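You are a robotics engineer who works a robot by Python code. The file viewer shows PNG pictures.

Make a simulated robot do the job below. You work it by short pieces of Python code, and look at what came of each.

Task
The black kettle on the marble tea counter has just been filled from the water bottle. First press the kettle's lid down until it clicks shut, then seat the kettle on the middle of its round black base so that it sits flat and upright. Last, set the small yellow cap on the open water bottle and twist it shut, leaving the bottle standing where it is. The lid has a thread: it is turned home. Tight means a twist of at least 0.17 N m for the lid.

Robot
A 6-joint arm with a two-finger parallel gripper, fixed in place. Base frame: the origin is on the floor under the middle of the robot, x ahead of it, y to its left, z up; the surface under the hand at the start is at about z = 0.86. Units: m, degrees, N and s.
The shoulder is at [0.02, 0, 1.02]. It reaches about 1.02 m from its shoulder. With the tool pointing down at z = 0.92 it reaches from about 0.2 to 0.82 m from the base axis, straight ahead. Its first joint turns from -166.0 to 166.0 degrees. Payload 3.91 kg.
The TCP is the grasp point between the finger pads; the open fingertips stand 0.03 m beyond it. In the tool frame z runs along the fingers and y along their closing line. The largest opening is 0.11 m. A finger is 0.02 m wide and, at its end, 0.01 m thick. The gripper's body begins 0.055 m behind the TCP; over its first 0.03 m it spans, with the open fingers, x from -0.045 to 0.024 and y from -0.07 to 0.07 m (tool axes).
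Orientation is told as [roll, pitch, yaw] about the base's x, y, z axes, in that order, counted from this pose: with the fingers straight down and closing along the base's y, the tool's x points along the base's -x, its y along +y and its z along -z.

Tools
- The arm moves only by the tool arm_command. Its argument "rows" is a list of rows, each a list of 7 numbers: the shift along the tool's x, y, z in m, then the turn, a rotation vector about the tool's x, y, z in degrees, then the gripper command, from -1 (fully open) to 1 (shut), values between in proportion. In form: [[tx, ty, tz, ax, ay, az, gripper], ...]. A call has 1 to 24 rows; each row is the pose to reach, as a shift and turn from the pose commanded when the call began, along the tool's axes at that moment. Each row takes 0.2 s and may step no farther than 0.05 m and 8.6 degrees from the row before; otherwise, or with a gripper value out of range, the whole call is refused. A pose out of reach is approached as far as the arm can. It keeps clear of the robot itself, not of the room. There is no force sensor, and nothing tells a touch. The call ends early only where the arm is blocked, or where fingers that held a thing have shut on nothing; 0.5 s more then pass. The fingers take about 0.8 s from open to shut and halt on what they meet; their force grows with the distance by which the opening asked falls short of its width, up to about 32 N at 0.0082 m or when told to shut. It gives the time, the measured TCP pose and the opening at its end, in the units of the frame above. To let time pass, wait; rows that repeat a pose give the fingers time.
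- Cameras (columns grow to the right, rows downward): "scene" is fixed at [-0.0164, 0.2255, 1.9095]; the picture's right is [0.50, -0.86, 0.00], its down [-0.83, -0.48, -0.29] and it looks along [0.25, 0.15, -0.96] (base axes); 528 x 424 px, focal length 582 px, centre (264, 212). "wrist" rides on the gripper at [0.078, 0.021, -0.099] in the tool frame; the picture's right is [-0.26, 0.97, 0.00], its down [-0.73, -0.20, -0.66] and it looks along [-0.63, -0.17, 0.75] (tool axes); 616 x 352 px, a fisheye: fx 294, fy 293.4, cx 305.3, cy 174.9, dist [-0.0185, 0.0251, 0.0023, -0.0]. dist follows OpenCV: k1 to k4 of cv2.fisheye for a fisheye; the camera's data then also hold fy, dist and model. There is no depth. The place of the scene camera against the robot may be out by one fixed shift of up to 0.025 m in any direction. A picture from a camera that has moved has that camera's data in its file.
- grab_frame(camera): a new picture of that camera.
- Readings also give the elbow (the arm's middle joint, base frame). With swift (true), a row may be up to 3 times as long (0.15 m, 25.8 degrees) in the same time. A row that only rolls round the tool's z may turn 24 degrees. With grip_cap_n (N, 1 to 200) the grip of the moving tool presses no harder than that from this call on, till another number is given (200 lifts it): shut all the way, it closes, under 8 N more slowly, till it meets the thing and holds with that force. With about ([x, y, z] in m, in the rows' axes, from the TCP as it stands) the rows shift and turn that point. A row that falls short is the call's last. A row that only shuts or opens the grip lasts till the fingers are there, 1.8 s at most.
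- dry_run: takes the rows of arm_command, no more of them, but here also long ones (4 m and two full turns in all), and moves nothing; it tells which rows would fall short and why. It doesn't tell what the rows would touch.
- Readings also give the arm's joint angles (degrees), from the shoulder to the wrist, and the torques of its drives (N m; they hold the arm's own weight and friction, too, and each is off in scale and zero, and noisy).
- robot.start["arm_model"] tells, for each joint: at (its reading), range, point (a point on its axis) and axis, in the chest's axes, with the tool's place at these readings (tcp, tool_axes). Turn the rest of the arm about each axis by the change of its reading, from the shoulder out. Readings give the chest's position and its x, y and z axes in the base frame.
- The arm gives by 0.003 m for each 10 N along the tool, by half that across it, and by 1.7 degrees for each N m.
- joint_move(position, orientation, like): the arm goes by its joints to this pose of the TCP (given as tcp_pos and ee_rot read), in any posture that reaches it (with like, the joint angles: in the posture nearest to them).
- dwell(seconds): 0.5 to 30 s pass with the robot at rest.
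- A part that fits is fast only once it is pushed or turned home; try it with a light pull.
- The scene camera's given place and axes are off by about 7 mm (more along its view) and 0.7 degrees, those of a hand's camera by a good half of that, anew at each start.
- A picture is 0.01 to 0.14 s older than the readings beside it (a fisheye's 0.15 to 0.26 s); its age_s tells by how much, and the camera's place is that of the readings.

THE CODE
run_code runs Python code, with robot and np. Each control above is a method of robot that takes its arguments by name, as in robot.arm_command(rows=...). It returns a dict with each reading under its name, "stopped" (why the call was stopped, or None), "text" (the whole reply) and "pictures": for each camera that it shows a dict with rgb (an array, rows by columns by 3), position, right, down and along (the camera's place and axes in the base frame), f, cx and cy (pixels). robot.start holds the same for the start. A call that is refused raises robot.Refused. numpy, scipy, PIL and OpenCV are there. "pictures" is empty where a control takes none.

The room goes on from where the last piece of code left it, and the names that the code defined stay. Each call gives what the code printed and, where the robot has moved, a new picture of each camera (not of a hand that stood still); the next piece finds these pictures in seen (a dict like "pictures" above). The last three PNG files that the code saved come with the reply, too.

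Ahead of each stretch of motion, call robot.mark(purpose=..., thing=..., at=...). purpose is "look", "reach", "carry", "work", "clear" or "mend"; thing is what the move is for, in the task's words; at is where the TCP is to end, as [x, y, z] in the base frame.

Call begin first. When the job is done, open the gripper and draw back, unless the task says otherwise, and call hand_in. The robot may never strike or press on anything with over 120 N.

Request:
begin()

```text
The code runs in /workdir/runs/start0.
time: 0.0
tcp_pos: [0.1204, 0.3481, 1.2469]
ee_rot: [0.1, 0.1, 0.0]
width: 0.1102
joint angles: [-74.0, -1.1, 0.0, 85.1, 0.0, 96.1, 74.1]
joint torques: [-0.13, -8.09, -0.51, -11.1, 0.05, -0.05, -0.04]
elbow: [0.01, -0.0372, 1.4386]
chest position: [0.0004, 0.0009, 1.0202]
chest axes: [[1.0, -0.0002, 0.0], [0.0002, 1.0, 0.0], [0.0, 0.0, 1.0]]
at 0 s; pictures: scene, wrist
```

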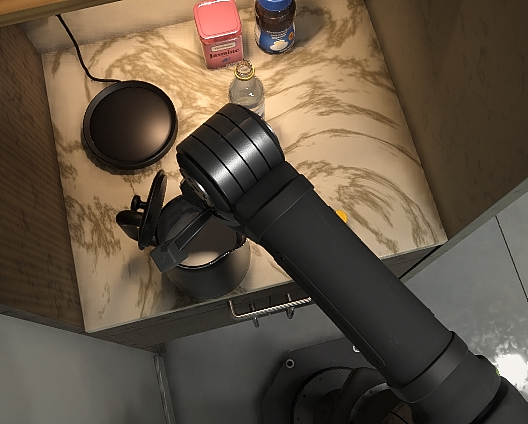

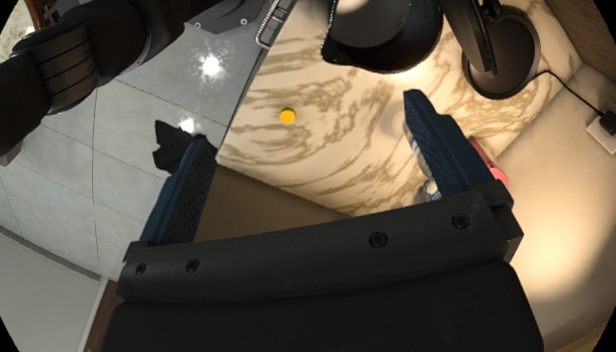

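```python
import numpy as np, cv2
from PIL import Image
s=robot.start
for k,v in s.items():
    if k!='pictures': print(k,':',v)
for c,p in s['pictures'].items():
    print(c,{k:v for k,v in p.items() if k!='rgb'})
def save(p,name,sc=3,box=None):
    im=Image.fromarray(p['rgb'])
    if box: im=im.crop(box)
    im.resize((int(im.width*sc),int(im.height*sc)),Image.BICUBIC).save(name)
save(s['pictures']['scene'],'s.png',3)
save(s['pictures']['wrist'],'w.png',2.5)
```

```text
stopped : None
text : time: 0.0
tcp_pos: [0.1204, 0.3481, 1.2469]
ee_rot: [0.1, 0.1, 0.0]
width: 0.1102
joint angles: [-74.0, -1.1, 0.0, 85.1, 0.0, 96.1, 74.1]
joint torques: [-0.13, -8.09, -0.51, -11.1, 0.05, -0.05, -0.04]
elbow: [0.01, -0.0372, 1.4386]
chest position: [0.0004, 0.0009, 1.0202]
chest axes: [[1.0, -0.0002, 0.0], [0.0002, 1.0, 0.0], [0.0, 0.0, 1.0]]
time : 0.0
tcp_pos : [0.1204, 0.3481, 1.2469]
ee_rot : [0.1, 0.1, 0.0]
width : 0.1102
joint angles : [-74.0, -1.1, 0.0, 85.1, 0.0, 96.1, 74.1]
joint torques : [-0.13, -8.09, -0.51, -11.1, 0.05, -0.05, -0.04]
elbow : [0.01, -0.0372, 1.4386]
chest position : [0.0004, 0.0009, 1.0202]
chest axes : [[1.0, -0.0002, 0.0], [0.0002, 1.0, 0.0], [0.0, 0.0, 1.0]]
arm_model : {'at': [-74.05, -1.14, 0.0, 85.08, -0.02, 96.05, 74.07], 'range': [[-164.0, 164.0], [-84.0, 118.0], [0.0, 0.0], [2.0, 152.0], [-164.0, 164.0], [-115.0, 115.0], [-172.0, 172.0]], 'point': [[0.02, 0.0, -0.17], [0.02, 0.0, 0.0], [0.0193, -0.0024, 0.126], [0.0095, -0.0369, 0.4193], [0.0453, 0.0886, 0.403], [0.1197, 0.3486, 0.4317], [0.1197, 0.3486, 0.3617]], 'axis': [[0.0, 0.0, -1.0], [-0.9615, 0.2748, 0.0], [0.0, 0.0, 0.0], [-0.9615, 0.2748, 0.0], [0.2733, 0.9561, 0.1056], [-0.9615, 0.2749, -0.0003], [0.0003, 0.0001, -1.0]], 'slides': [False, False, False, False, False, False, False], 'tcp':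 [0.1197, 0.3487, 0.2267], 'tool_axes': [[-1.0, 0.0004, -0.0003], [0.0004, 1.0, 0.0001], [0.0003, 0.0001, -1.0]]}
scene {'position': array([-0.0164,  0.2255,  1.9095]), 'right': array([ 0.5018, -0.865 ,  0.    ]), 'down': array([-0.828 , -0.4803, -0.2894]), 'along': array([ 0.2503,  0.1452, -0.9572]), 'f': 582.5, 'cx': 264.0, 'cy': 212.0, 'age_s': 0.082}
wrist {'position': array([0.0414, 0.3699, 1.3465]), 'right': array([2.584e-01, 9.661e-01, 4.000e-04]), 'down': array([ 0.7295, -0.1954,  0.6555]), 'along': array([ 0.6333, -0.1691, -0.7552]), 'f': 294.0, 'cx': 305.3, 'cy': 174.9, 'fy': 293.4, 'dist': array([-0.0185,  0.0251,  0.0023, -0.    ]), 'model': 'fisheye', 'age_s': 0.195}
at 0 s; pictures: s.png, w.png
```

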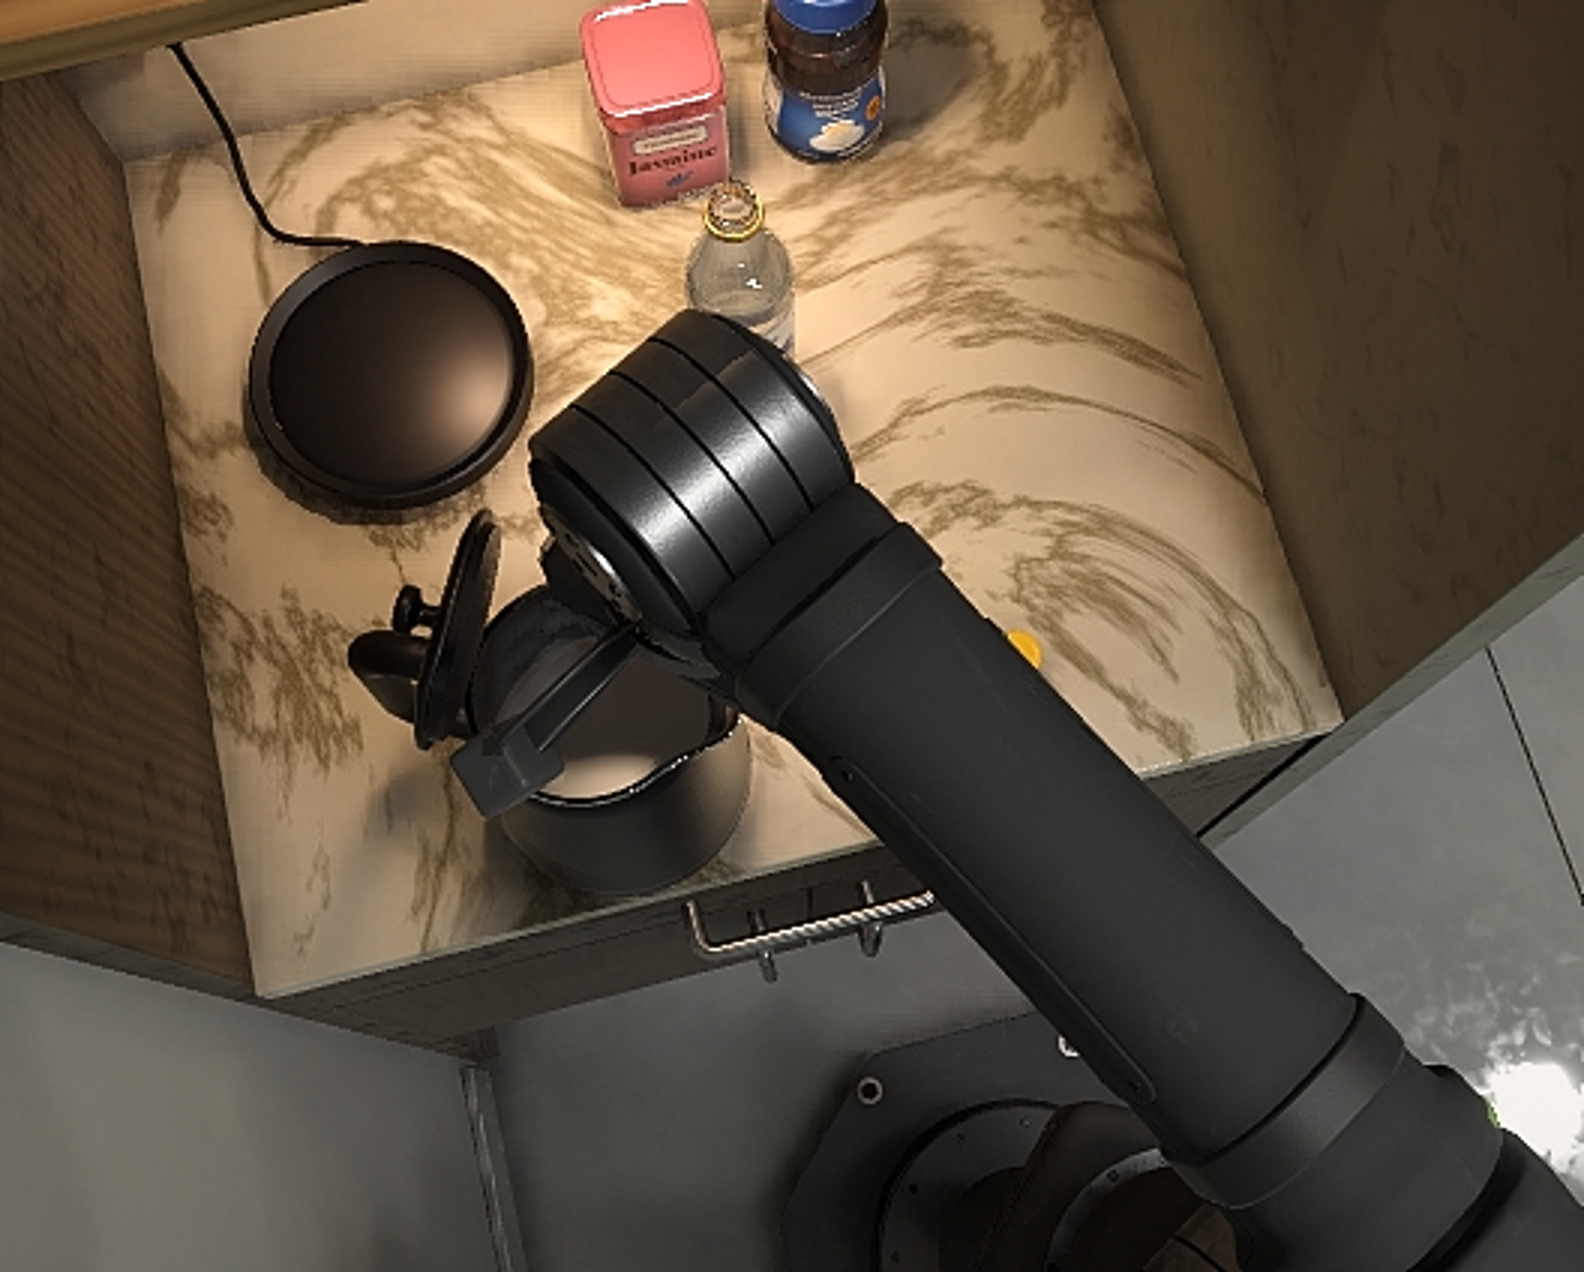

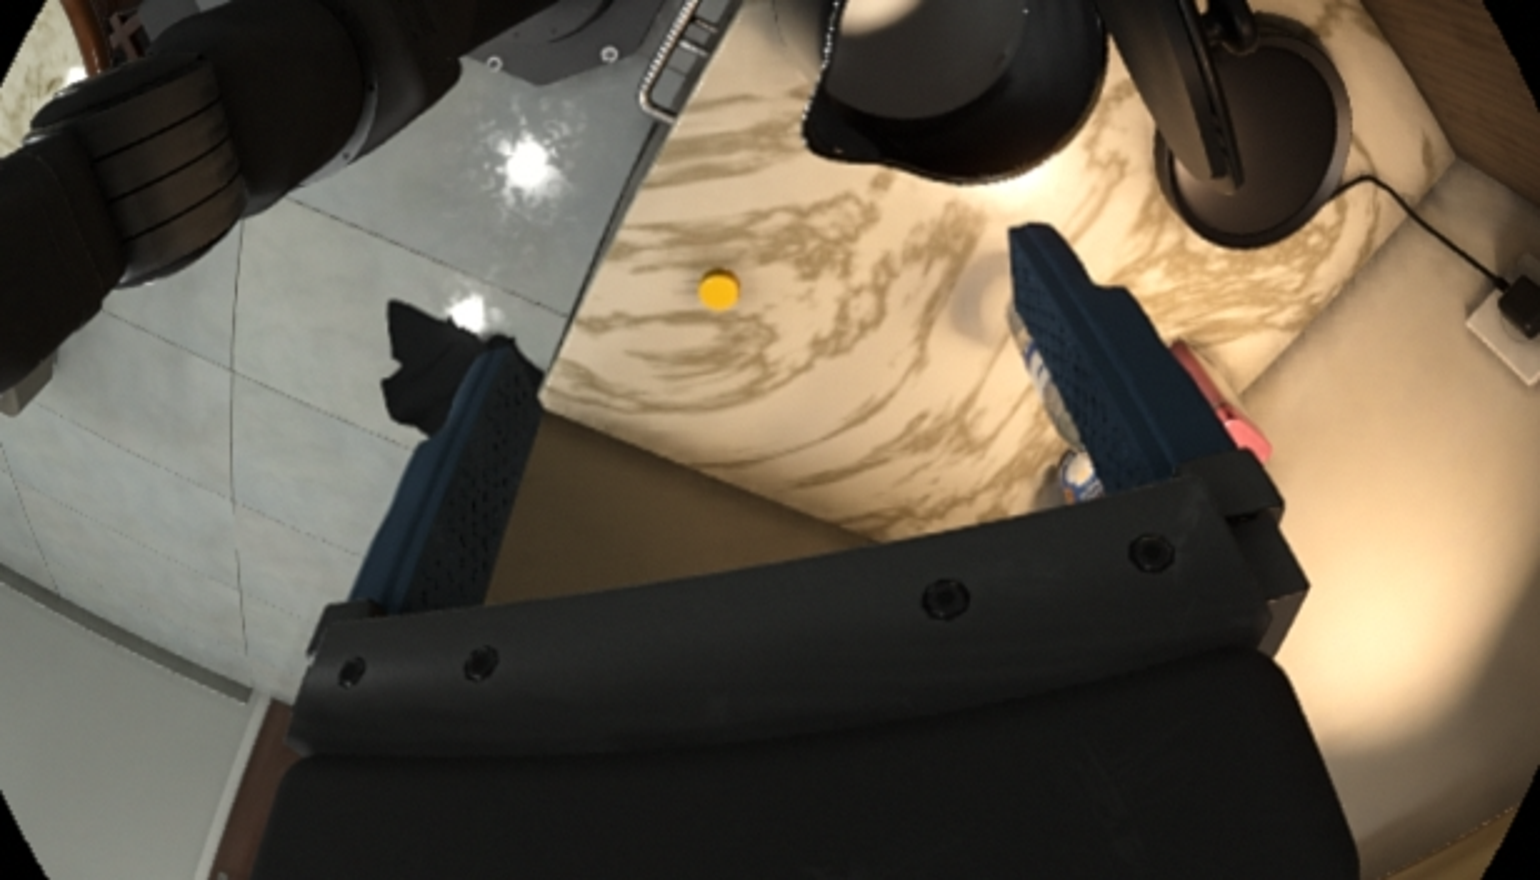

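```python
from scipy.spatial.transform import Rotation as Rot
from scipy.optimize import least_squares
np.set_printoptions(precision=4,suppress=True)
def ray(p,u,v):
    if p.get('model')=='fisheye':
        xd=(u-p['cx'])/p['f']; yd=(v-p['cy'])/p['fy']
        td=np.hypot(xd,yd); th=td; k=p['dist']
        for _ in range(30):
            f=th*(1+k[0]*th**2+k[1]*th**4+k[2]*th**6+k[3]*th**8)-td
            df=1+3*k[0]*th**2+5*k[1]*th**4+7*k[2]*th**6+9*k[3]*th**8
            th-=f/df
        d=np.array([np.sin(th)*xd/max(td,1e-9),np.sin(th)*yd/max(td,1e-9),np.cos(th)])
    else:
        d=np.array([(u-p['cx'])/p['f'],(v-p['cy'])/p['f'],1.])
    w=d[0]*np.array(p['right'])+d[1]*np.array(p['down'])+d[2]*np.array(p['along'])
    return np.array(p['position']),w/np.linalg.norm(w)
def proj(p,X):
    X=np.atleast_2d(X)-np.array(p['position'])
    x=X@np.array(p['right']);y=X@np.array(p['down']);z=X@np.array(p['along'])
    if p.get('model')=='fisheye':
        r=np.hypot(x,y);th=np.arctan2(r,z);k=p['dist']
        td=th*(1+k[0]*th**2+k[1]*th**4+k[2]*th**6+k[3]*th**8)
        return np.c_[p['cx']+p['f']*td*x/r,p['cy']+p['fy']*td*y/r]
    return np.c_[p['cx']+p['f']*x/z,p['cy']+p['f']*y/z]
def onz(p,u,v,z):
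    o,d=ray(p,u,v); return o+d*(z-o[2])/d[2]
def tri(*obs):
    A=np.zeros((3,3));b=np.zeros(3);R=[]
    for p,u,v in obs:
        o,d=ray(p,u,v);M=np.eye(3)-np.outer(d,d);A+=M;b+=M@o;R.append((o,M))
    X=np.linalg.solve(A,b)
    return X,[round(float(np.linalg.norm(M@(X-o))),4) for o,M in R]
S0=s['pictures']['scene'];W0=s['pictures']['wrist']
def s3(u,v): return ((u+.5)/3-.5,(v+.5)/3-.5)
def w25(u,v): return ((u+.5)/2.5-.5,(v+.5)/2.5-.5)
print('cap',tri((S0,*s3(1021,651)),(W0,*w25(719,290))))
print('corner R',tri((S0,*s3(1343,722)),(W0,*w25(543,402))))
print('corner back L',tri((S0,*s3(124,163)),(W0,*w25(1455,160))))
for n,uv in dict(FL=(258,995),FR=(1343,722),BL=(124,163),BR=(1092,0),B2=(580,55),base=(390,378),kb=(620,780),cap=(1021,651),tin=(680,195),jar=(825,150)).items():
    print(n,onz(S0,*s3(*uv),0.86))
print('spout',tri((S0,*s3(738,722)),(W0,*w25(808,145))))
print('lidtop',tri((S0,*s3(487,512)),(W0,*w25(1228,190))))
save(S0,'s.png',8,(100,150,270,310))
im=(255*(W0['rgb']/255.)**0.5).astype(np.uint8)
Image.fromarray(im).crop((300,0,580,130)).resize((1680,780),Image.BICUBIC).save('w.png')
im=(255*(S0['rgb']/255.)**0.5).astype(np.uint8)
Image.fromarray(im).crop((100,150,270,310)).resize((1360,1280),Image.BICUBIC).save('s.png')
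```

```text
cap (array([0.3394, 0.255 , 0.7897]), [0.006, 0.006])
corner R (array([0.4016, 0.0524, 0.7998]), [0.0026, 0.0026])
corner back L (array([0.3144, 0.9694, 0.8385]), [0.0145, 0.0145])
FL [-0.0917  0.5472  0.86  ]
FR [0.3812 0.063  0.86  ]
BL [0.3214 0.95   0.86  ]
BR [0.7697 0.4378 0.86  ]
B2 [0.5504 0.7261 0.86  ]
base [0.2789 0.7029 0.86  ]
kb [0.1258 0.4304 0.86  ]
cap [0.3217 0.2567 0.86  ]
tin [0.4909 0.6085 0.86  ]
jar [0.5706 0.5406 0.86  ]
spout (array([0.1639, 0.364 , 0.9877]), [0.0049, 0.0049])
lidtop (array([0.1662, 0.5117, 1.1157]), [0.0077, 0.0077])
at 0 s; pictures: w.png, s.png
```

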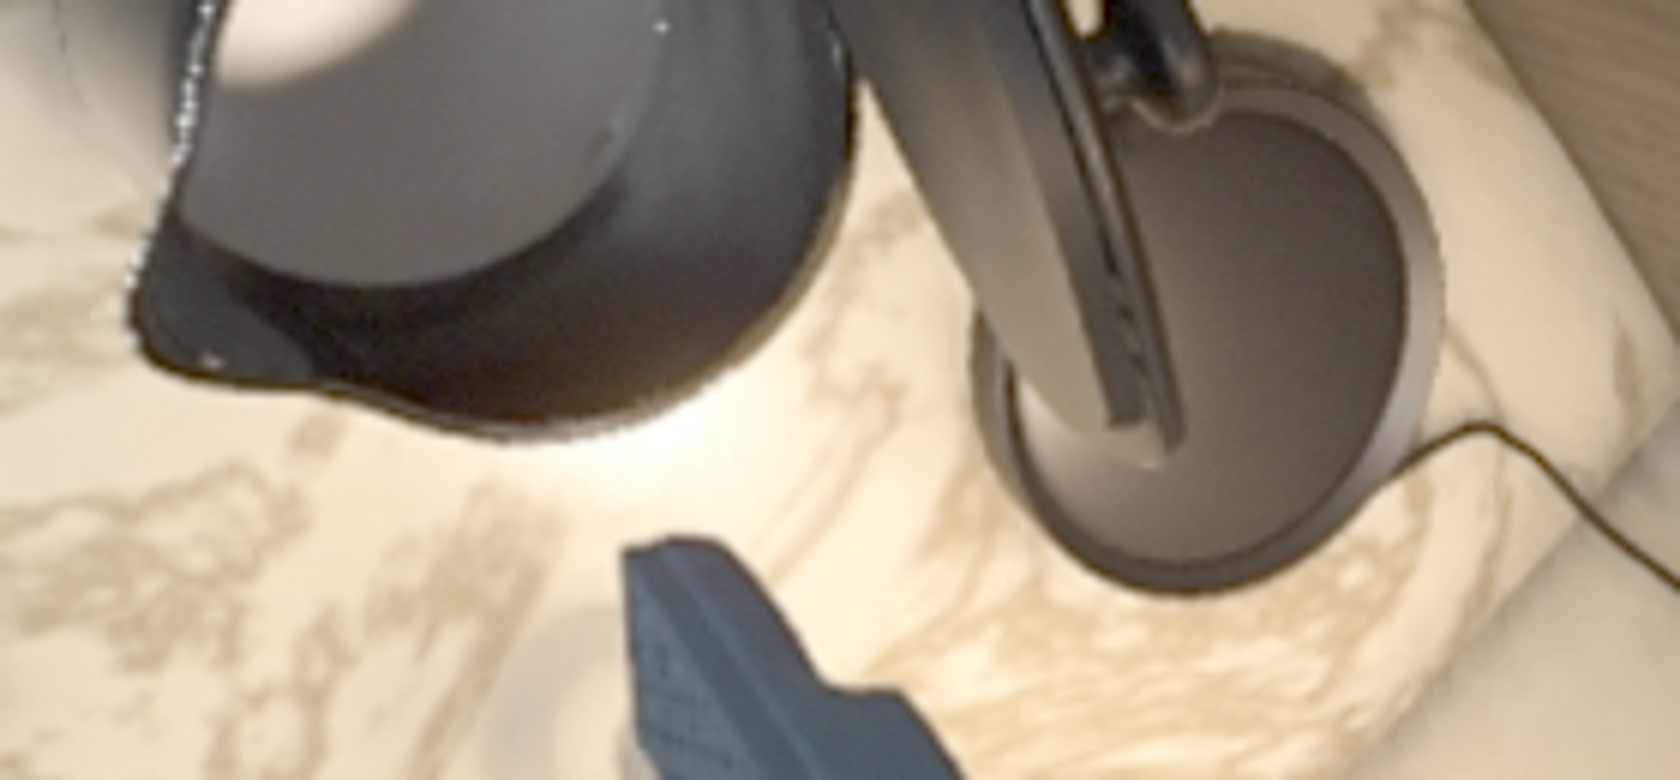

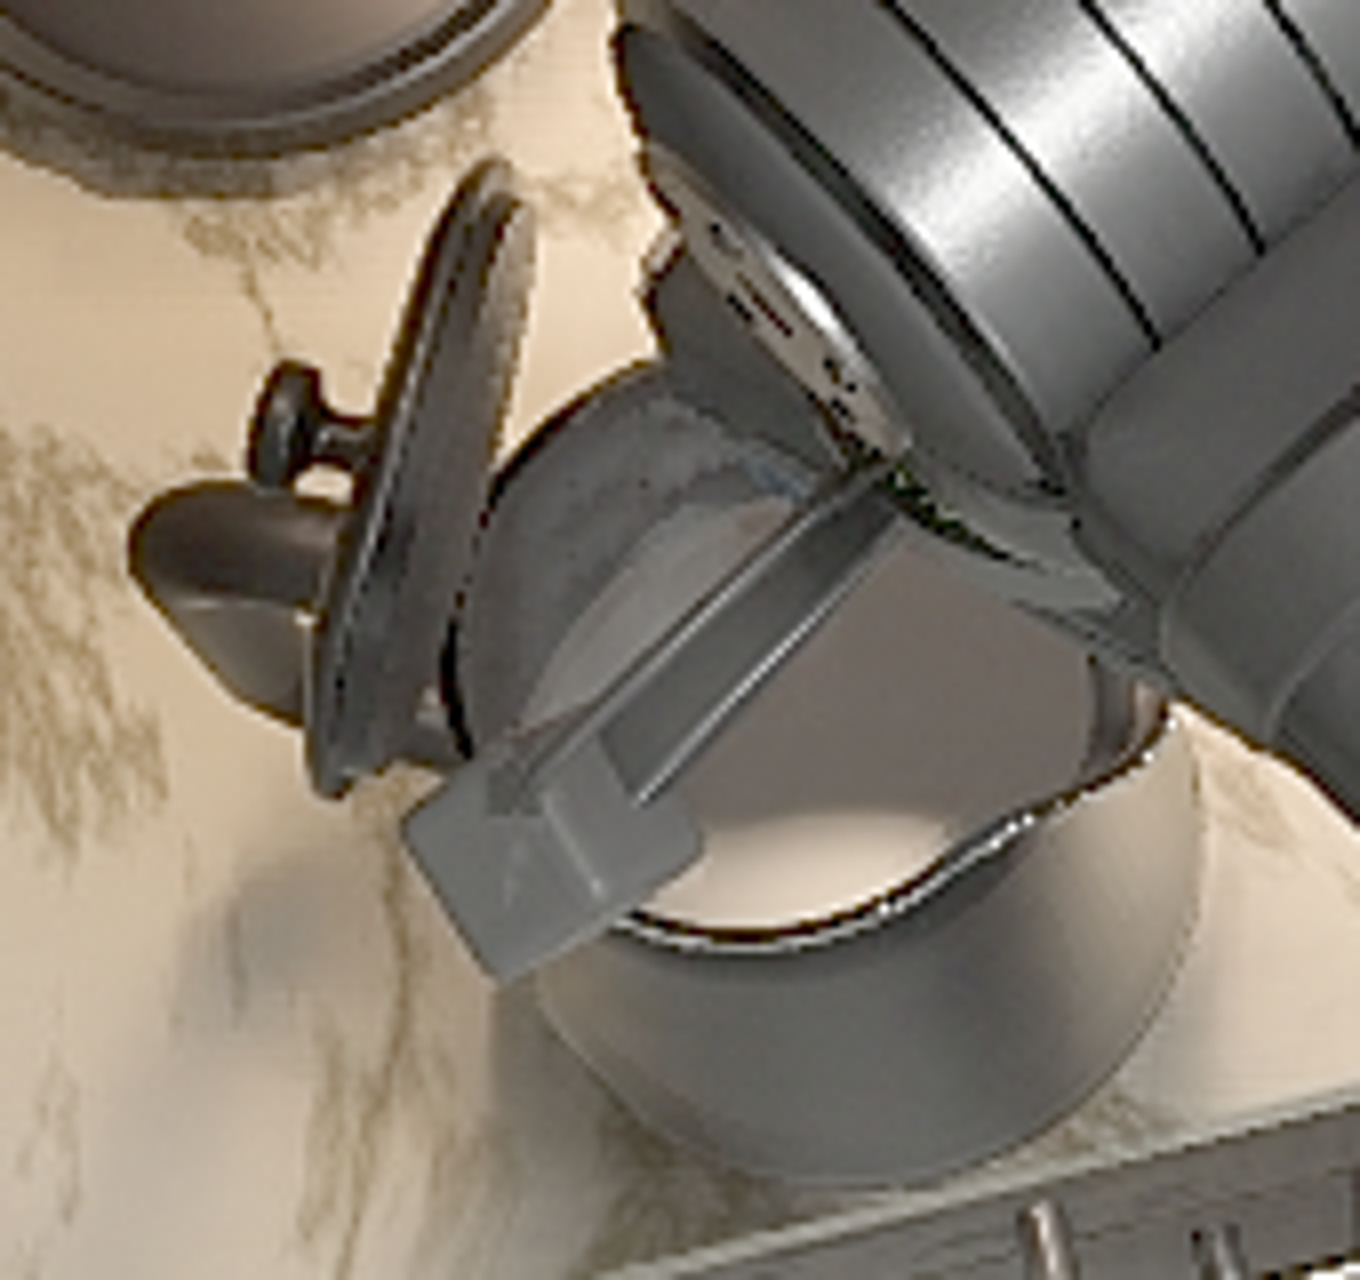

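```python
def ortho(p,z,x0=-0.15,x1=0.8,y0=0.0,y1=1.0,res=0.001):
    xs=np.arange(x0,x1,res);ys=np.arange(y1,y0,-res)
    X,Y=np.meshgrid(xs,ys)
    uv=proj(p,np.c_[X.ravel(),Y.ravel(),np.full(X.size,z)]).astype(np.float32)
    return cv2.remap(p['rgb'],uv[:,0].reshape(X.shape),uv[:,1].reshape(X.shape),cv2.INTER_CUBIC)
a=ortho(S0,0.86);b=ortho(W0,0.86)
Image.fromarray(np.hstack([a,b])).save('o.png')
```

```text
at 0 s; pictures: o.png
```

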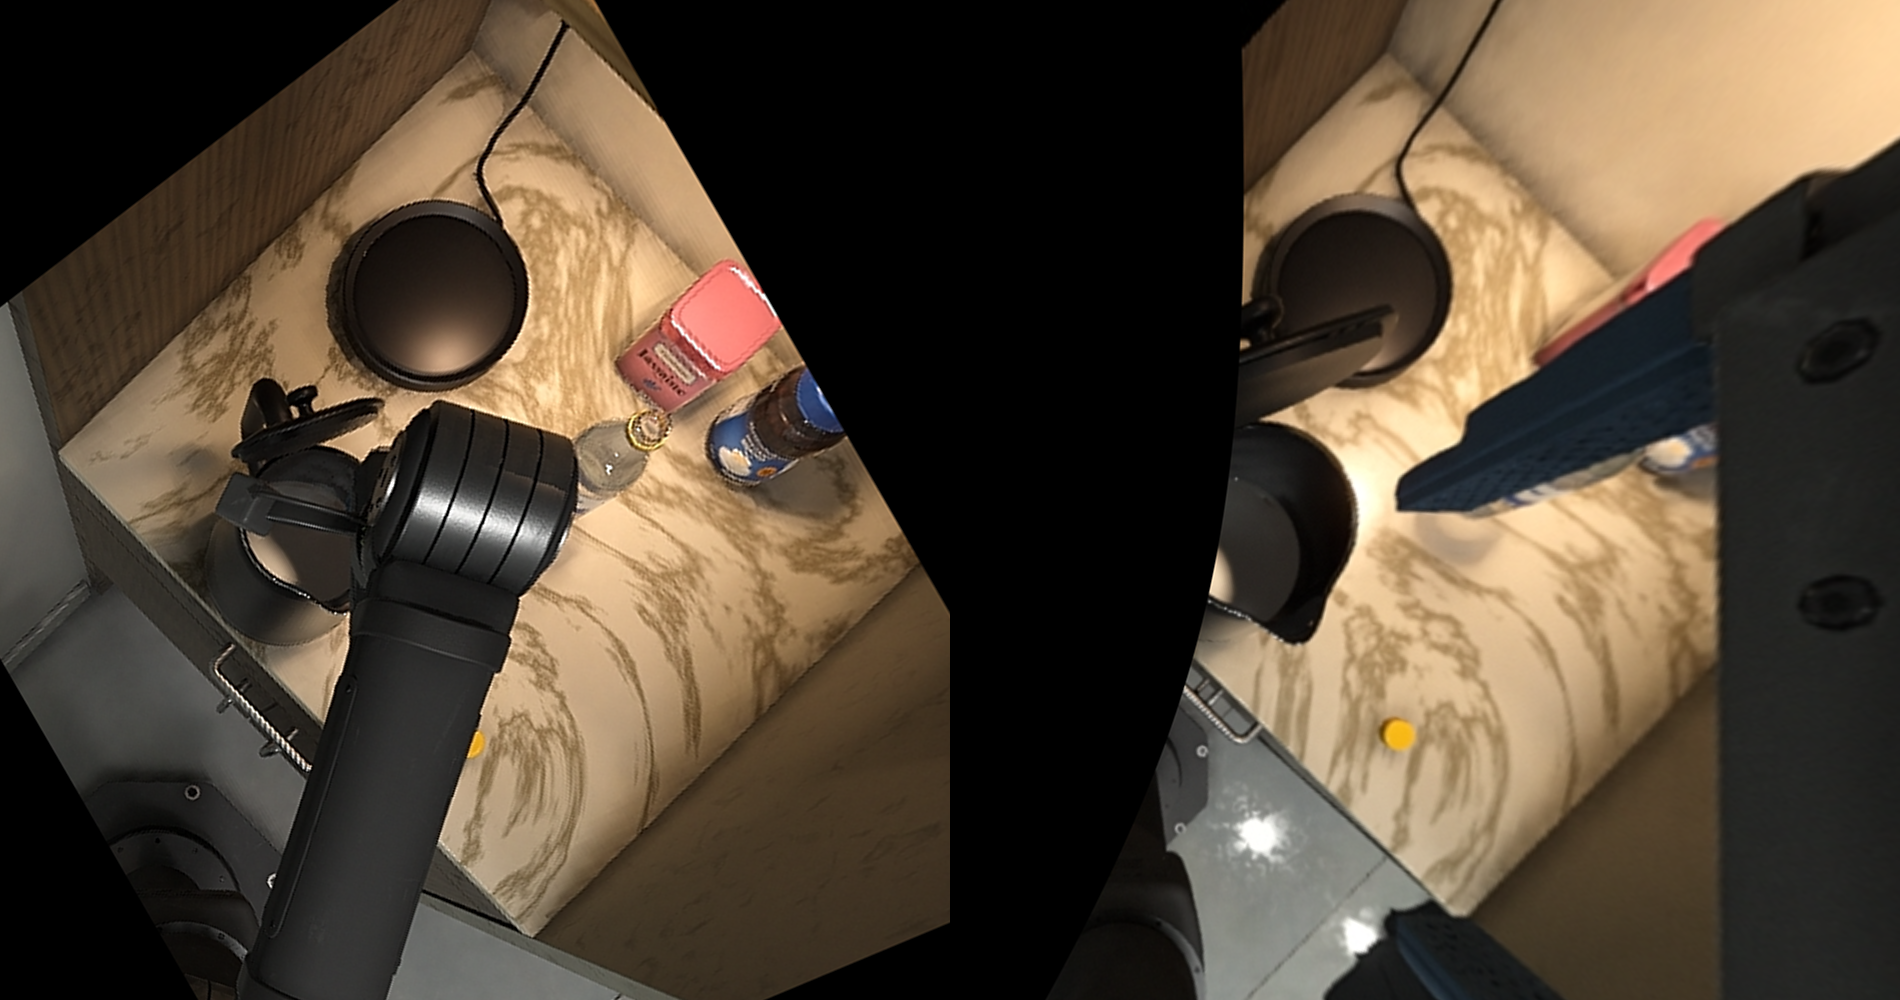

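```python
R0=np.diag([-1.,1.,-1.])
def Rof(rpy): return Rot.from_euler('xyz',rpy,degrees=True).as_matrix()@R0
def rpyof(R): return Rot.from_matrix(R@R0.T).as_euler('xyz',degrees=True)
GX0,GX1,GY0,GY1=-0.15,0.8,0.0,1.0
def gray_hp(im,s1=1.5,s2=12):
    g=np.log(cv2.cvtColor(im,cv2.COLOR_RGB2GRAY).astype(np.float32)+10)
    return cv2.GaussianBlur(g,(0,0),s1)-cv2.GaussianBlur(g,(0,0),s2)
def marble_mask(im):
    f=im.astype(np.float32)
    m=(f[...,0]>95)&(f[...,1]>0.66*f[...,0])&(f[...,1]<0.98*f[...,0])&(f[...,2]<0.93*f[...,1])&(f[...,2]>0.3*f[...,0])
    H,W=m.shape
    xs=GX0+np.arange(W)*0.001;ys=GY1-np.arange(H)*0.001
    X,Y=np.meshgrid(xs,ys)
    a=(X+0.11)*0.698-(Y-0.55)*0.716; b=(X+0.11)*0.716+(Y-0.55)*0.698
    m&=(a>0.01)&(a<0.67)&(b>0.01)&(b<0.56)
    return cv2.erode(m.astype(np.uint8),np.ones((11,11),np.uint8))
def match(pa,pb,z,hs=22,sr=40,step=22,th=0.75):
    A=ortho(pa,z);B=ortho(pb,z);ma=marble_mask(A);mb=marble_mask(B)
    a=gray_hp(A);b=gray_hp(B);out=[]
    H,W=a.shape
    for r in range(hs+sr,H-hs-sr,step):
        for c in range(hs+sr,W-hs-sr,step):
            if ma[r-hs:r+hs+1,c-hs:c+hs+1].mean()<0.99: continue
            t=a[r-hs:r+hs+1,c-hs:c+hs+1]
            if t.std()<0.02: continue
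            gx,gy=np.gradient(t);ev=np.linalg.eigvalsh(np.cov(gx.ravel(),gy.ravel()))
            if ev[0]/ev[1]<0.2: continue
            res=cv2.matchTemplate(b[r-hs-sr:r+hs+sr+1,c-hs-sr:c+hs+sr+1],t,cv2.TM_CCOEFF_NORMED)
            _,mx,_,(j,i)=cv2.minMaxLoc(res)
            if mx<th or i in(0,2*sr) or j in(0,2*sr): continue
            r2=r+i-sr;c2=c+j-sr
            if mb[r2-hs:r2+hs+1,c2-hs:c2+hs+1].mean()<0.99: continue
            di=0.5*(res[i-1,j]-res[i+1,j])/(res[i-1,j]-2*mx+res[i+1,j]);dj=0.5*(res[i,j-1]-res[i,j+1])/(res[i,j-1]-2*mx+res[i,j+1])
            Pa=[GX0+c*.001,GY1-r*.001,z];Pb=[GX0+(c2+dj)*.001,GY1-(r2+di)*.001,z]
            out.append((*proj(pa,Pa)[0],*proj(pb,Pb)[0],mx,*Pa[:2],Pb[0]-Pa[0],Pb[1]-Pa[1]))
    return np.array(out)
m=match(S0,W0,0.86)
print(len(m));print(m[:,4:])
print('wrist cam in scene',proj(S0,W0['position'])*3)
```

```text
27
[[ 0.8153  0.418   0.74   -0.0335  0.0019]
 [ 0.8175  0.418   0.718  -0.0331  0.002 ]
 [ 0.798   0.396   0.63   -0.0313  0.0042]
 [ 0.9179  0.616   0.454  -0.0369  0.0103]
 [ 0.9315  0.528   0.432  -0.033   0.0094]
 [ 0.9446  0.55    0.432  -0.034   0.0098]
 [ 0.9694  0.594   0.432  -0.0369  0.0109]
 [ 0.9309  0.616   0.432  -0.0371  0.0109]
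 [ 0.9017  0.528   0.41   -0.0327  0.0101]
 [ 0.9132  0.572   0.41   -0.0341  0.0108]
 [ 0.9535  0.594   0.41   -0.0361  0.011 ]
 [ 0.9253  0.616   0.41   -0.0371  0.0115]
 [ 0.9267  0.572   0.388  -0.0338  0.0114]
 [ 0.9395  0.594   0.388  -0.035   0.0115]
 [ 0.9006  0.616   0.388  -0.037   0.0124]
 [ 0.9307  0.594   0.366  -0.0351  0.0121]
 [ 0.8903  0.396   0.344  -0.0271  0.0097]
 [ 0.9633  0.418   0.344  -0.0269  0.0104]
 [ 0.9511  0.572   0.344  -0.0341  0.0131]
 [ 0.9456  0.396   0.322  -0.0262  0.01  ]
 [ 0.9588  0.418   0.322  -0.0268  0.0108]
 [ 0.7796  0.374   0.3    -0.0248  0.0102]
 [ 0.9576  0.396   0.3    -0.0262  0.0106]
 [ 0.9255  0.374   0.278  -0.0245  0.0106]
 [ 0.9405  0.396   0.278  -0.0257  0.0113]
 [ 0.9208  0.374   0.256  -0.0243  0.0109]
 [ 0.9374  0.396   0.256  -0.0252  0.0112]]
wrist cam in scene [[500.2054 775.1046]]
at 0 s; pictures: none, as the robot has not moved
```

```python
def adj(p,d):
    # d: shift (camera axes) and rotvec (camera axes)
    q=dict(p);C=np.c_[p['right'],p['down'],p['along']]
    u,_,vt=np.linalg.svd(C);C=u@vt
    q['position']=np.array(p['position'])+C@d[:3]
    C2=C@Rot.from_rotvec(d[3:6]).as_matrix()
    q['right'],q['down'],q['along']=C2.T
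    return q
pairs=[(S0,W0,m)]
def isw(p): return p.get('model')=='fisheye'
def res_cal(x):
    r=[x[:3]/0.012,x[3:6]/np.radians(0.5),x[6:9]/0.003,x[9:12]/np.radians(0.3),[(x[12]-0.86)/0.008]]
    for pa,pb,mm in pairs:
        A=adj(pa,x[6:12] if isw(pa) else x[:6]);B=adj(pb,x[6:12] if isw(pb) else x[:6])
        P=np.array([onz(A,u,v,x[12]) for u,v in mm[:,:2]])
        r.append(((proj(B,P)-mm[:,2:4])/0.4).ravel())
    return np.concatenate(r)
x0=np.zeros(13);x0[12]=.86
f=least_squares(res_cal,x0,loss='soft_l1');cal=f.x
print(cal, np.degrees(cal[3:6]),np.degrees(cal[9:12]),np.std(f.fun[13:]))
def C(p): return adj(p,cal[6:12] if isw(p) else cal[:6])
print(C(S0)['position']-S0['position'])
print('wrist cam in scene',proj(C(S0),C(W0)['position'])*3)
Sc,Wc=C(S0),C(W0)
print('cap',tri((Sc,*s3(1021,651)),(Wc,*w25(719,290))))
print('spout',tri((Sc,*s3(738,722)),(Wc,*w25(808,145))))
def s8(u,v): return (100+(u+.5)/8-.5,150+(v+.5)/8-.5)
def w6(u,v): return (300+(u+.5)/6-.5,(v+.5)/6-.5)
rimS=[s8(*q) for q in [(640,362),(570,400),(510,460),(465,560),(445,660),(465,750),(630,925),(700,945),(770,947),(850,930)]]
rimW=[w6(*q) for q in [(857,110),(840,200),(790,295),(720,370),(630,420),(530,440),(450,430),(205,20),(195,90)]]
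def rr(x):
    r=[]
    for P,L in((Sc,rimS),(Wc,rimW)):
        for u,v in L: r.append(np.linalg.norm(onz(P,u,v,x[2])[:2]-x[:2])-x[3])
    return np.array(r)*1000
g=least_squares(rr,[.11,.44,1.03,.065]);print('rim',g.x,g.fun)
botS=[s8(*q) for q in [(540,985),(590,1060),(680,1135),(790,1180),(900,1185),(1020,1150),(1120,1070),(1180,960),(1202,850),(1198,760)]]
def circ(P):
    P=np.array(P)[:,:2];g=least_squares(lambda x:np.linalg.norm(P-x[:2],axis=1)-x[2],[*P.mean(0),.05]);return g.x,np.abs(g.fun).max()
print('bottom',circ([onz(Sc,u,v,cal[12]+.008) for u,v in botS]))
```

```text
[-0.0018  0.002   0.0048 -0.007  -0.0093 -0.0116 -0.0001  0.0005 -0.0004
 -0.0132 -0.0007  0.0045  0.8573] [-0.4025 -0.5354 -0.6623] [-0.757  -0.0387  0.2578] 0.2880322005367017
[-0.0014  0.0013 -0.0052]
wrist cam in scene [[518.7251 753.7017]]
cap (array([0.309 , 0.2633, 0.855 ]), [0.0007, 0.0007])
spout (array([0.144 , 0.3616, 1.0486]), [0.0004, 0.0004])
rim [0.1206 0.4392 1.0408 0.0606] [-0.1285  0.4046  0.2706 -1.1756 -0.0277 -0.5065  0.4331  0.5921  0.3714
 -0.0112  1.0881  0.0923 -0.7871 -0.2874  0.2182  0.5722 -0.0609 -0.1934
 -0.8644]
bottom (array([0.119 , 0.4356, 0.0781]), np.float64(0.0010454245453118405))
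at 0 s; pictures: none, as the robot has not moved
```

```python
def circle3(c,e1,e2,r,n=120):
    t=np.linspace(0,2*np.pi,n);return np.array(c)+r*(np.outer(np.cos(t),e1)+np.outer(np.sin(t),e2))
EX,EY,EZ=np.eye(3)
def show(p,name,box=None,sc=3,curves=(),gam=0.6,pts=()):
    im=Image.fromarray((255*(p['rgb']/255.)**gam).astype(np.uint8))
    box=box or (0,0,im.width,im.height)
    im=im.crop(box);im=np.array(im.resize((int(im.width*sc),int(im.height*sc)),Image.BICUBIC))
    cols=[(0,255,0),(255,0,0),(0,255,255),(255,0,255),(255,255,0),(0,100,255)]
    for i,cv in enumerate(curves):
        uv=(proj(p,cv)-box[:2]+.5)*sc-.5
        cv2.polylines(im,[np.round(uv*16).astype(np.int32)],False,cols[i%6],1,cv2.LINE_AA,4)
    for i,q in enumerate(pts):
        uv=((proj(p,q)-box[:2]+.5)*sc-.5)[0]
        cv2.drawMarker(im,tuple(int(round(a)) for a in uv),cols[i%6],cv2.MARKER_CROSS,14,1)
    Image.fromarray(im).save(name)
KC=np.array([0.120,0.438,0.])
def lidmodel(az,th,hr,hz,r,off=0.0,L=None):
    h=np.array([np.cos(az),np.sin(az),0]);sd=np.cross(EZ,h)
    e=-h*np.cos(th)+EZ*np.sin(th);n=h*np.sin(th)+EZ*np.cos(th)
    c=KC+hr*h+hz*EZ+(L or hr)*e+off*n
    return c,e,sd,n
lidS=[s8(*q) for q in [(497,160),(450,215),(405,330),(365,470),(325,610),(310,720),(330,797)]]
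lidW=[w6(*q) for q in [(1055,0),(1100,120),(1140,250),(1170,360),(1183,430),(1160,468)]]
def rl(x):
    c,e,sd,n=lidmodel(*x[:5]);cv=circle3(c,e,sd,x[4],1500);r=[]
    for P,L in((Sc,lidS),(Wc,lidW)):
        uv=proj(P,cv)
        r+= [np.linalg.norm(uv-q,axis=1).min() for q in L]
    return np.r_[r,(x[4]-.061)/.002]
g=least_squares(rl,[np.radians(108),np.radians(88),.068,1.045,.061],x_scale=[.1,.1,.01,.01,.01],diff_step=1e-3);print(g.x,np.degrees(g.x[:2]),g.fun)
c,e,sd,n=lidmodel(*g.x);print('lid centre',c,'top',c+e*g.x[4])
h=np.array([np.cos(g.x[0]),np.sin(g.x[0]),0])
cvs=[circle3([*KC[:2],1.041],EX,EY,.061),circle3(c,e,sd,g.x[4]),np.array([c,c+n*.035])]
show(Sc,'s.png',(100,150,270,310),8,cvs);show(Wc,'w.png',(300,0,580,130),6,cvs)
def onplane(p,u,v,P,n):
    o,d=ray(p,u,v);return o+d*((P-o)@n)/(d@n)
for nm,q in dict(knob=(285,425),hout=(130,548),htop=(250,545),hlow=(250,660)).items():
    X=onplane(Sc,*s8(*q),KC,sd);print(nm,X,(X-KC)@h)
```

```text
[1.9038 1.2317 0.0533 1.1486 0.0695] [109.0786  70.5688] [2.5651 1.314  0.2247 0.2365 0.3168 0.4892 4.7993 2.1309 2.6536 2.0095
 1.0629 0.4029 5.9496 4.2289]
lid centre [0.1084 0.4716 1.1989] top [0.1159 0.4498 1.2644]
knob [0.0954 0.509  1.1298] 0.07514657559311072
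hout [0.076  0.5653 1.0084] 0.1346881955199036
htop [0.0859 0.5365 1.0325] 0.10417798710034212
hlow [0.0776 0.5607 0.9225] 0.12983610628505596
at 0 s; pictures: s.png, w.png
```

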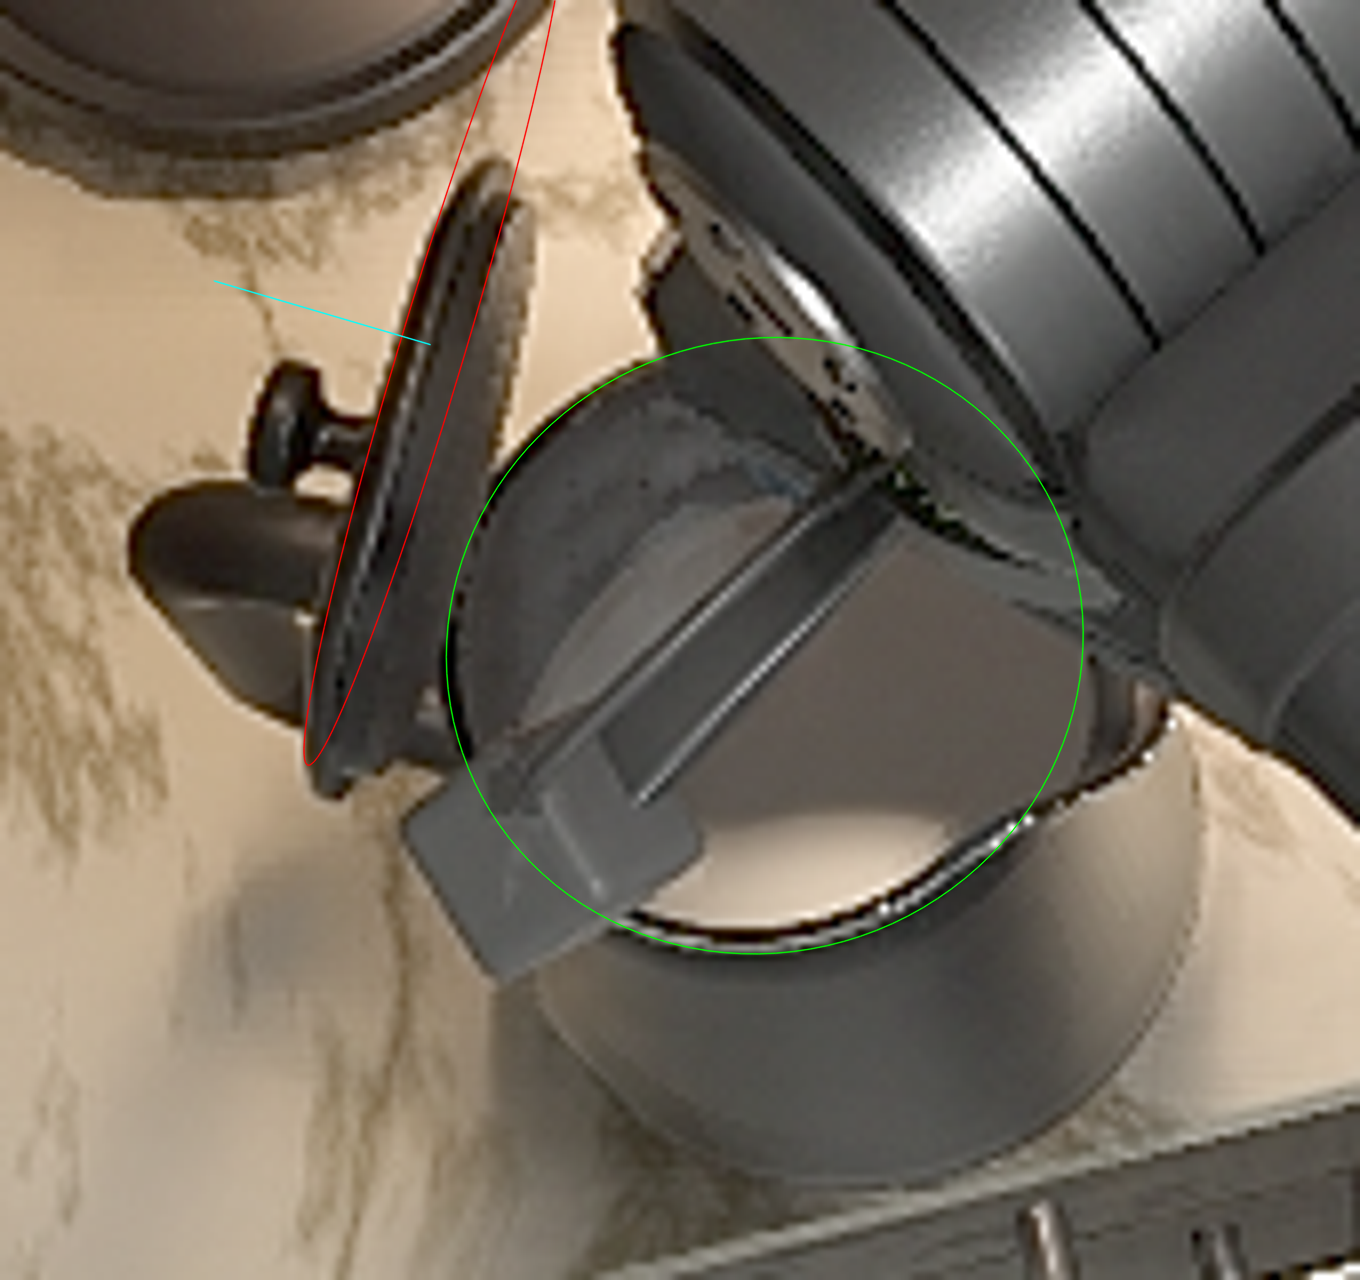

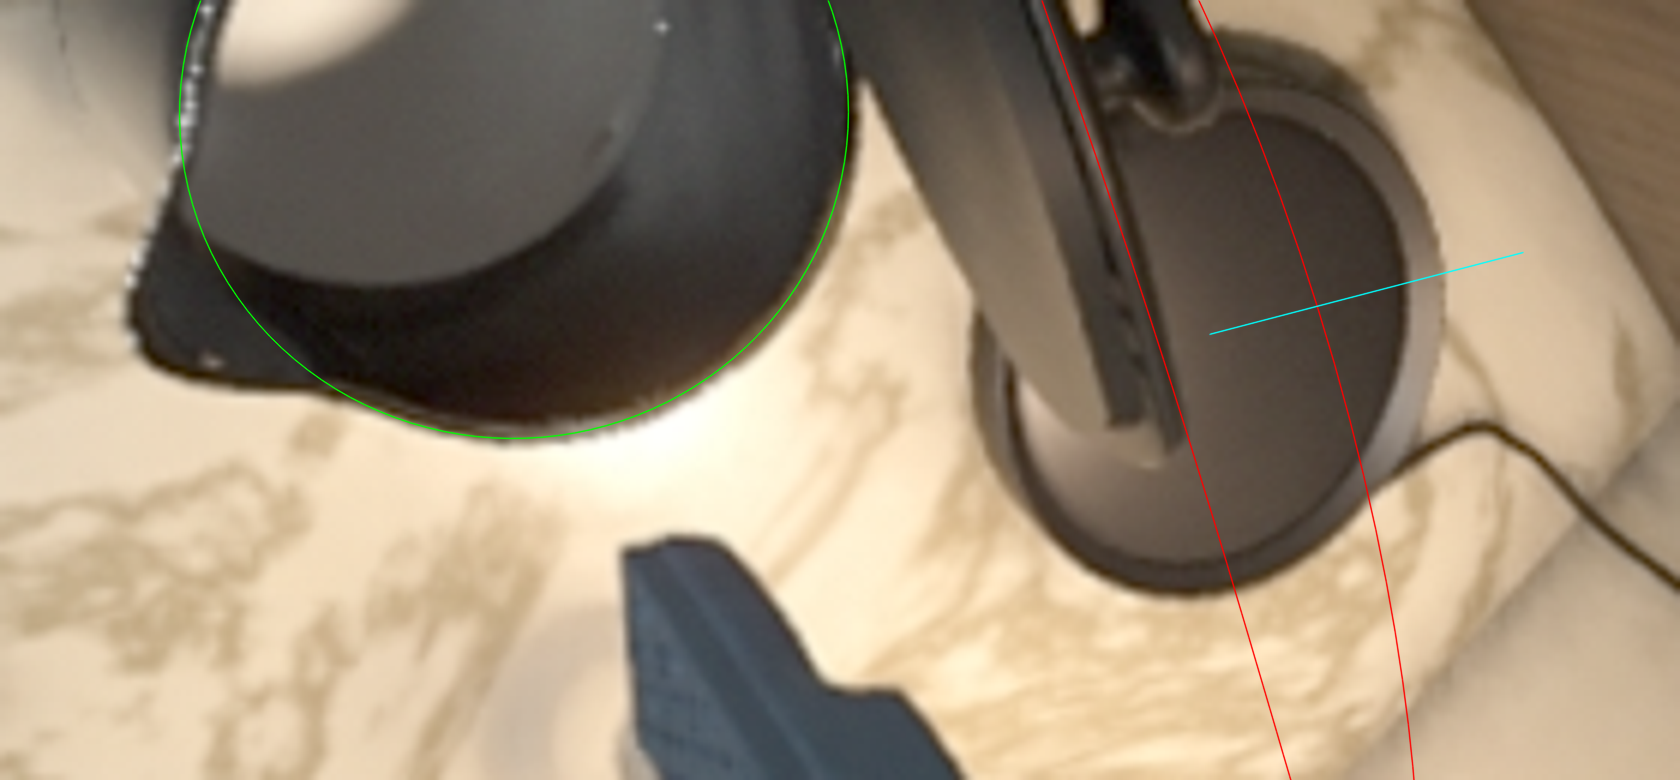

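```python
def dist_curve(uv,q):
    a=uv[:-1];b=uv[1:];d=b-a;t=np.clip(((q-a)*d).sum(1)/np.maximum((d*d).sum(1),1e-12),0,1)
    return np.linalg.norm(a+d*t[:,None]-q,axis=1).min()
def rl(x):
    c,e,sd,n=lidmodel(*x[:5]);cv=circle3(c,e,sd,x[4],300);r=[]
    for P,L in((Sc,lidS),(Wc,lidW)):
        uv=proj(P,cv)
        r+= [dist_curve(uv,np.array(q)) for q in L]
    uv=proj(Sc,cv);r+=[uv[:,1].min()-s8(497,160)[1],uv[:,1].max()-s8(330,797)[1]]
    uv=proj(Wc,cv);r+=[uv[:,1].max()-w6(1160,468)[1]]
    return np.r_[r,(x[4]-.061)/.002]
g=least_squares(rl,[np.radians(108),np.radians(77),.066,1.05,.061],x_scale=[.1,.1,.01,.01,.01]);print(g.x,np.degrees(g.x[:2]),g.fun)
c,e,sd,n=lidmodel(*g.x);print('lid centre',c,'top',c+e*g.x[4])
h=np.array([np.cos(g.x[0]),np.sin(g.x[0]),0])
cvs=[circle3([*KC[:2],1.041],EX,EY,.061),circle3(c,e,sd,g.x[4]),np.array([c,c+n*.03])]
show(Sc,'s.png',(100,150,270,310),6,cvs);show(Wc,'w.png',(300,0,580,130),4,cvs)
for nm,q in dict(knob=(285,425),hout=(130,548),htop=(250,545),hlow=(250,660)).items():
    X=onplane(Sc,*s8(*q),KC,sd);print(nm,X,(X-KC)@h)
AU=np.array([.698,-.716,0]);AV=np.array([.716,.698,0])
for n_,uv in dict(FL=(258,995),FR=(1343,722),BL=(124,163),BR=(1092,0),B2=(580,55),base=(390,378)).items():
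    print(n_,onz(Sc,*s3(*uv),0.858))
# shelf edge
for z in (1.3,1.4,1.5,1.6):
    print(z,onz(Sc,*s3(0,80),z),onz(Sc,*s3(360,0),z),onz(Sc,*s3(0,80),z)@AV)
BL=onz(Sc,*s3(124,163),.858)
print('shelf at back wall',onplane(Wc,*w25(1400,875),BL,AV),onplane(Wc,*w25(1510,812),BL,AV))
```

```text
[1.8832 1.3778 0.071  1.0404 0.0607] [107.9     78.9441] [ 0.3813  1.232   1.9617  1.8061  2.234   1.1264  1.1944  1.158   1.8479
  1.8864  0.3667  1.6011  0.9448 -2.1962  0.5075 -0.6662 -0.1465]
lid centre [0.1024 0.4926 1.1101] top [0.1059 0.4815 1.1697]
knob [0.0963 0.5113 1.1236] 0.07698890859036177
hout [0.0773 0.5701 0.9956] 0.1388648395401459
htop [0.0871 0.5399 1.0228] 0.1070608257604986
hlow [0.0789 0.5653 0.9089] 0.13379318773261029
FL [-0.1067  0.5482  0.858 ]
FR [0.3701 0.0721 0.858 ]
BL [0.2991 0.9537 0.858 ]
BR [0.7488 0.4491 0.858 ]
B2 [0.5288 0.7328 0.858 ]
base [0.2603 0.7071 0.858 ]
1.3 [0.17  0.712 1.3  ] [0.2741 0.6096 1.3   ] 0.6187356847787864
1.4 [0.139  0.6317 1.4   ] [0.2258 0.5463 1.4   ] 0.5404373952396391
1.5 [0.1079 0.5514 1.5   ] [0.1775 0.4829 1.5   ] 0.4621391057004915
1.6 [0.0768 0.4711 1.6   ] [0.1292 0.4196 1.6   ] 0.3838408161613439
shelf at back wall [0.5698 0.676  1.3153] [0.5089 0.7384 1.3118]
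at 0 s; pictures: s.png, w.png
```

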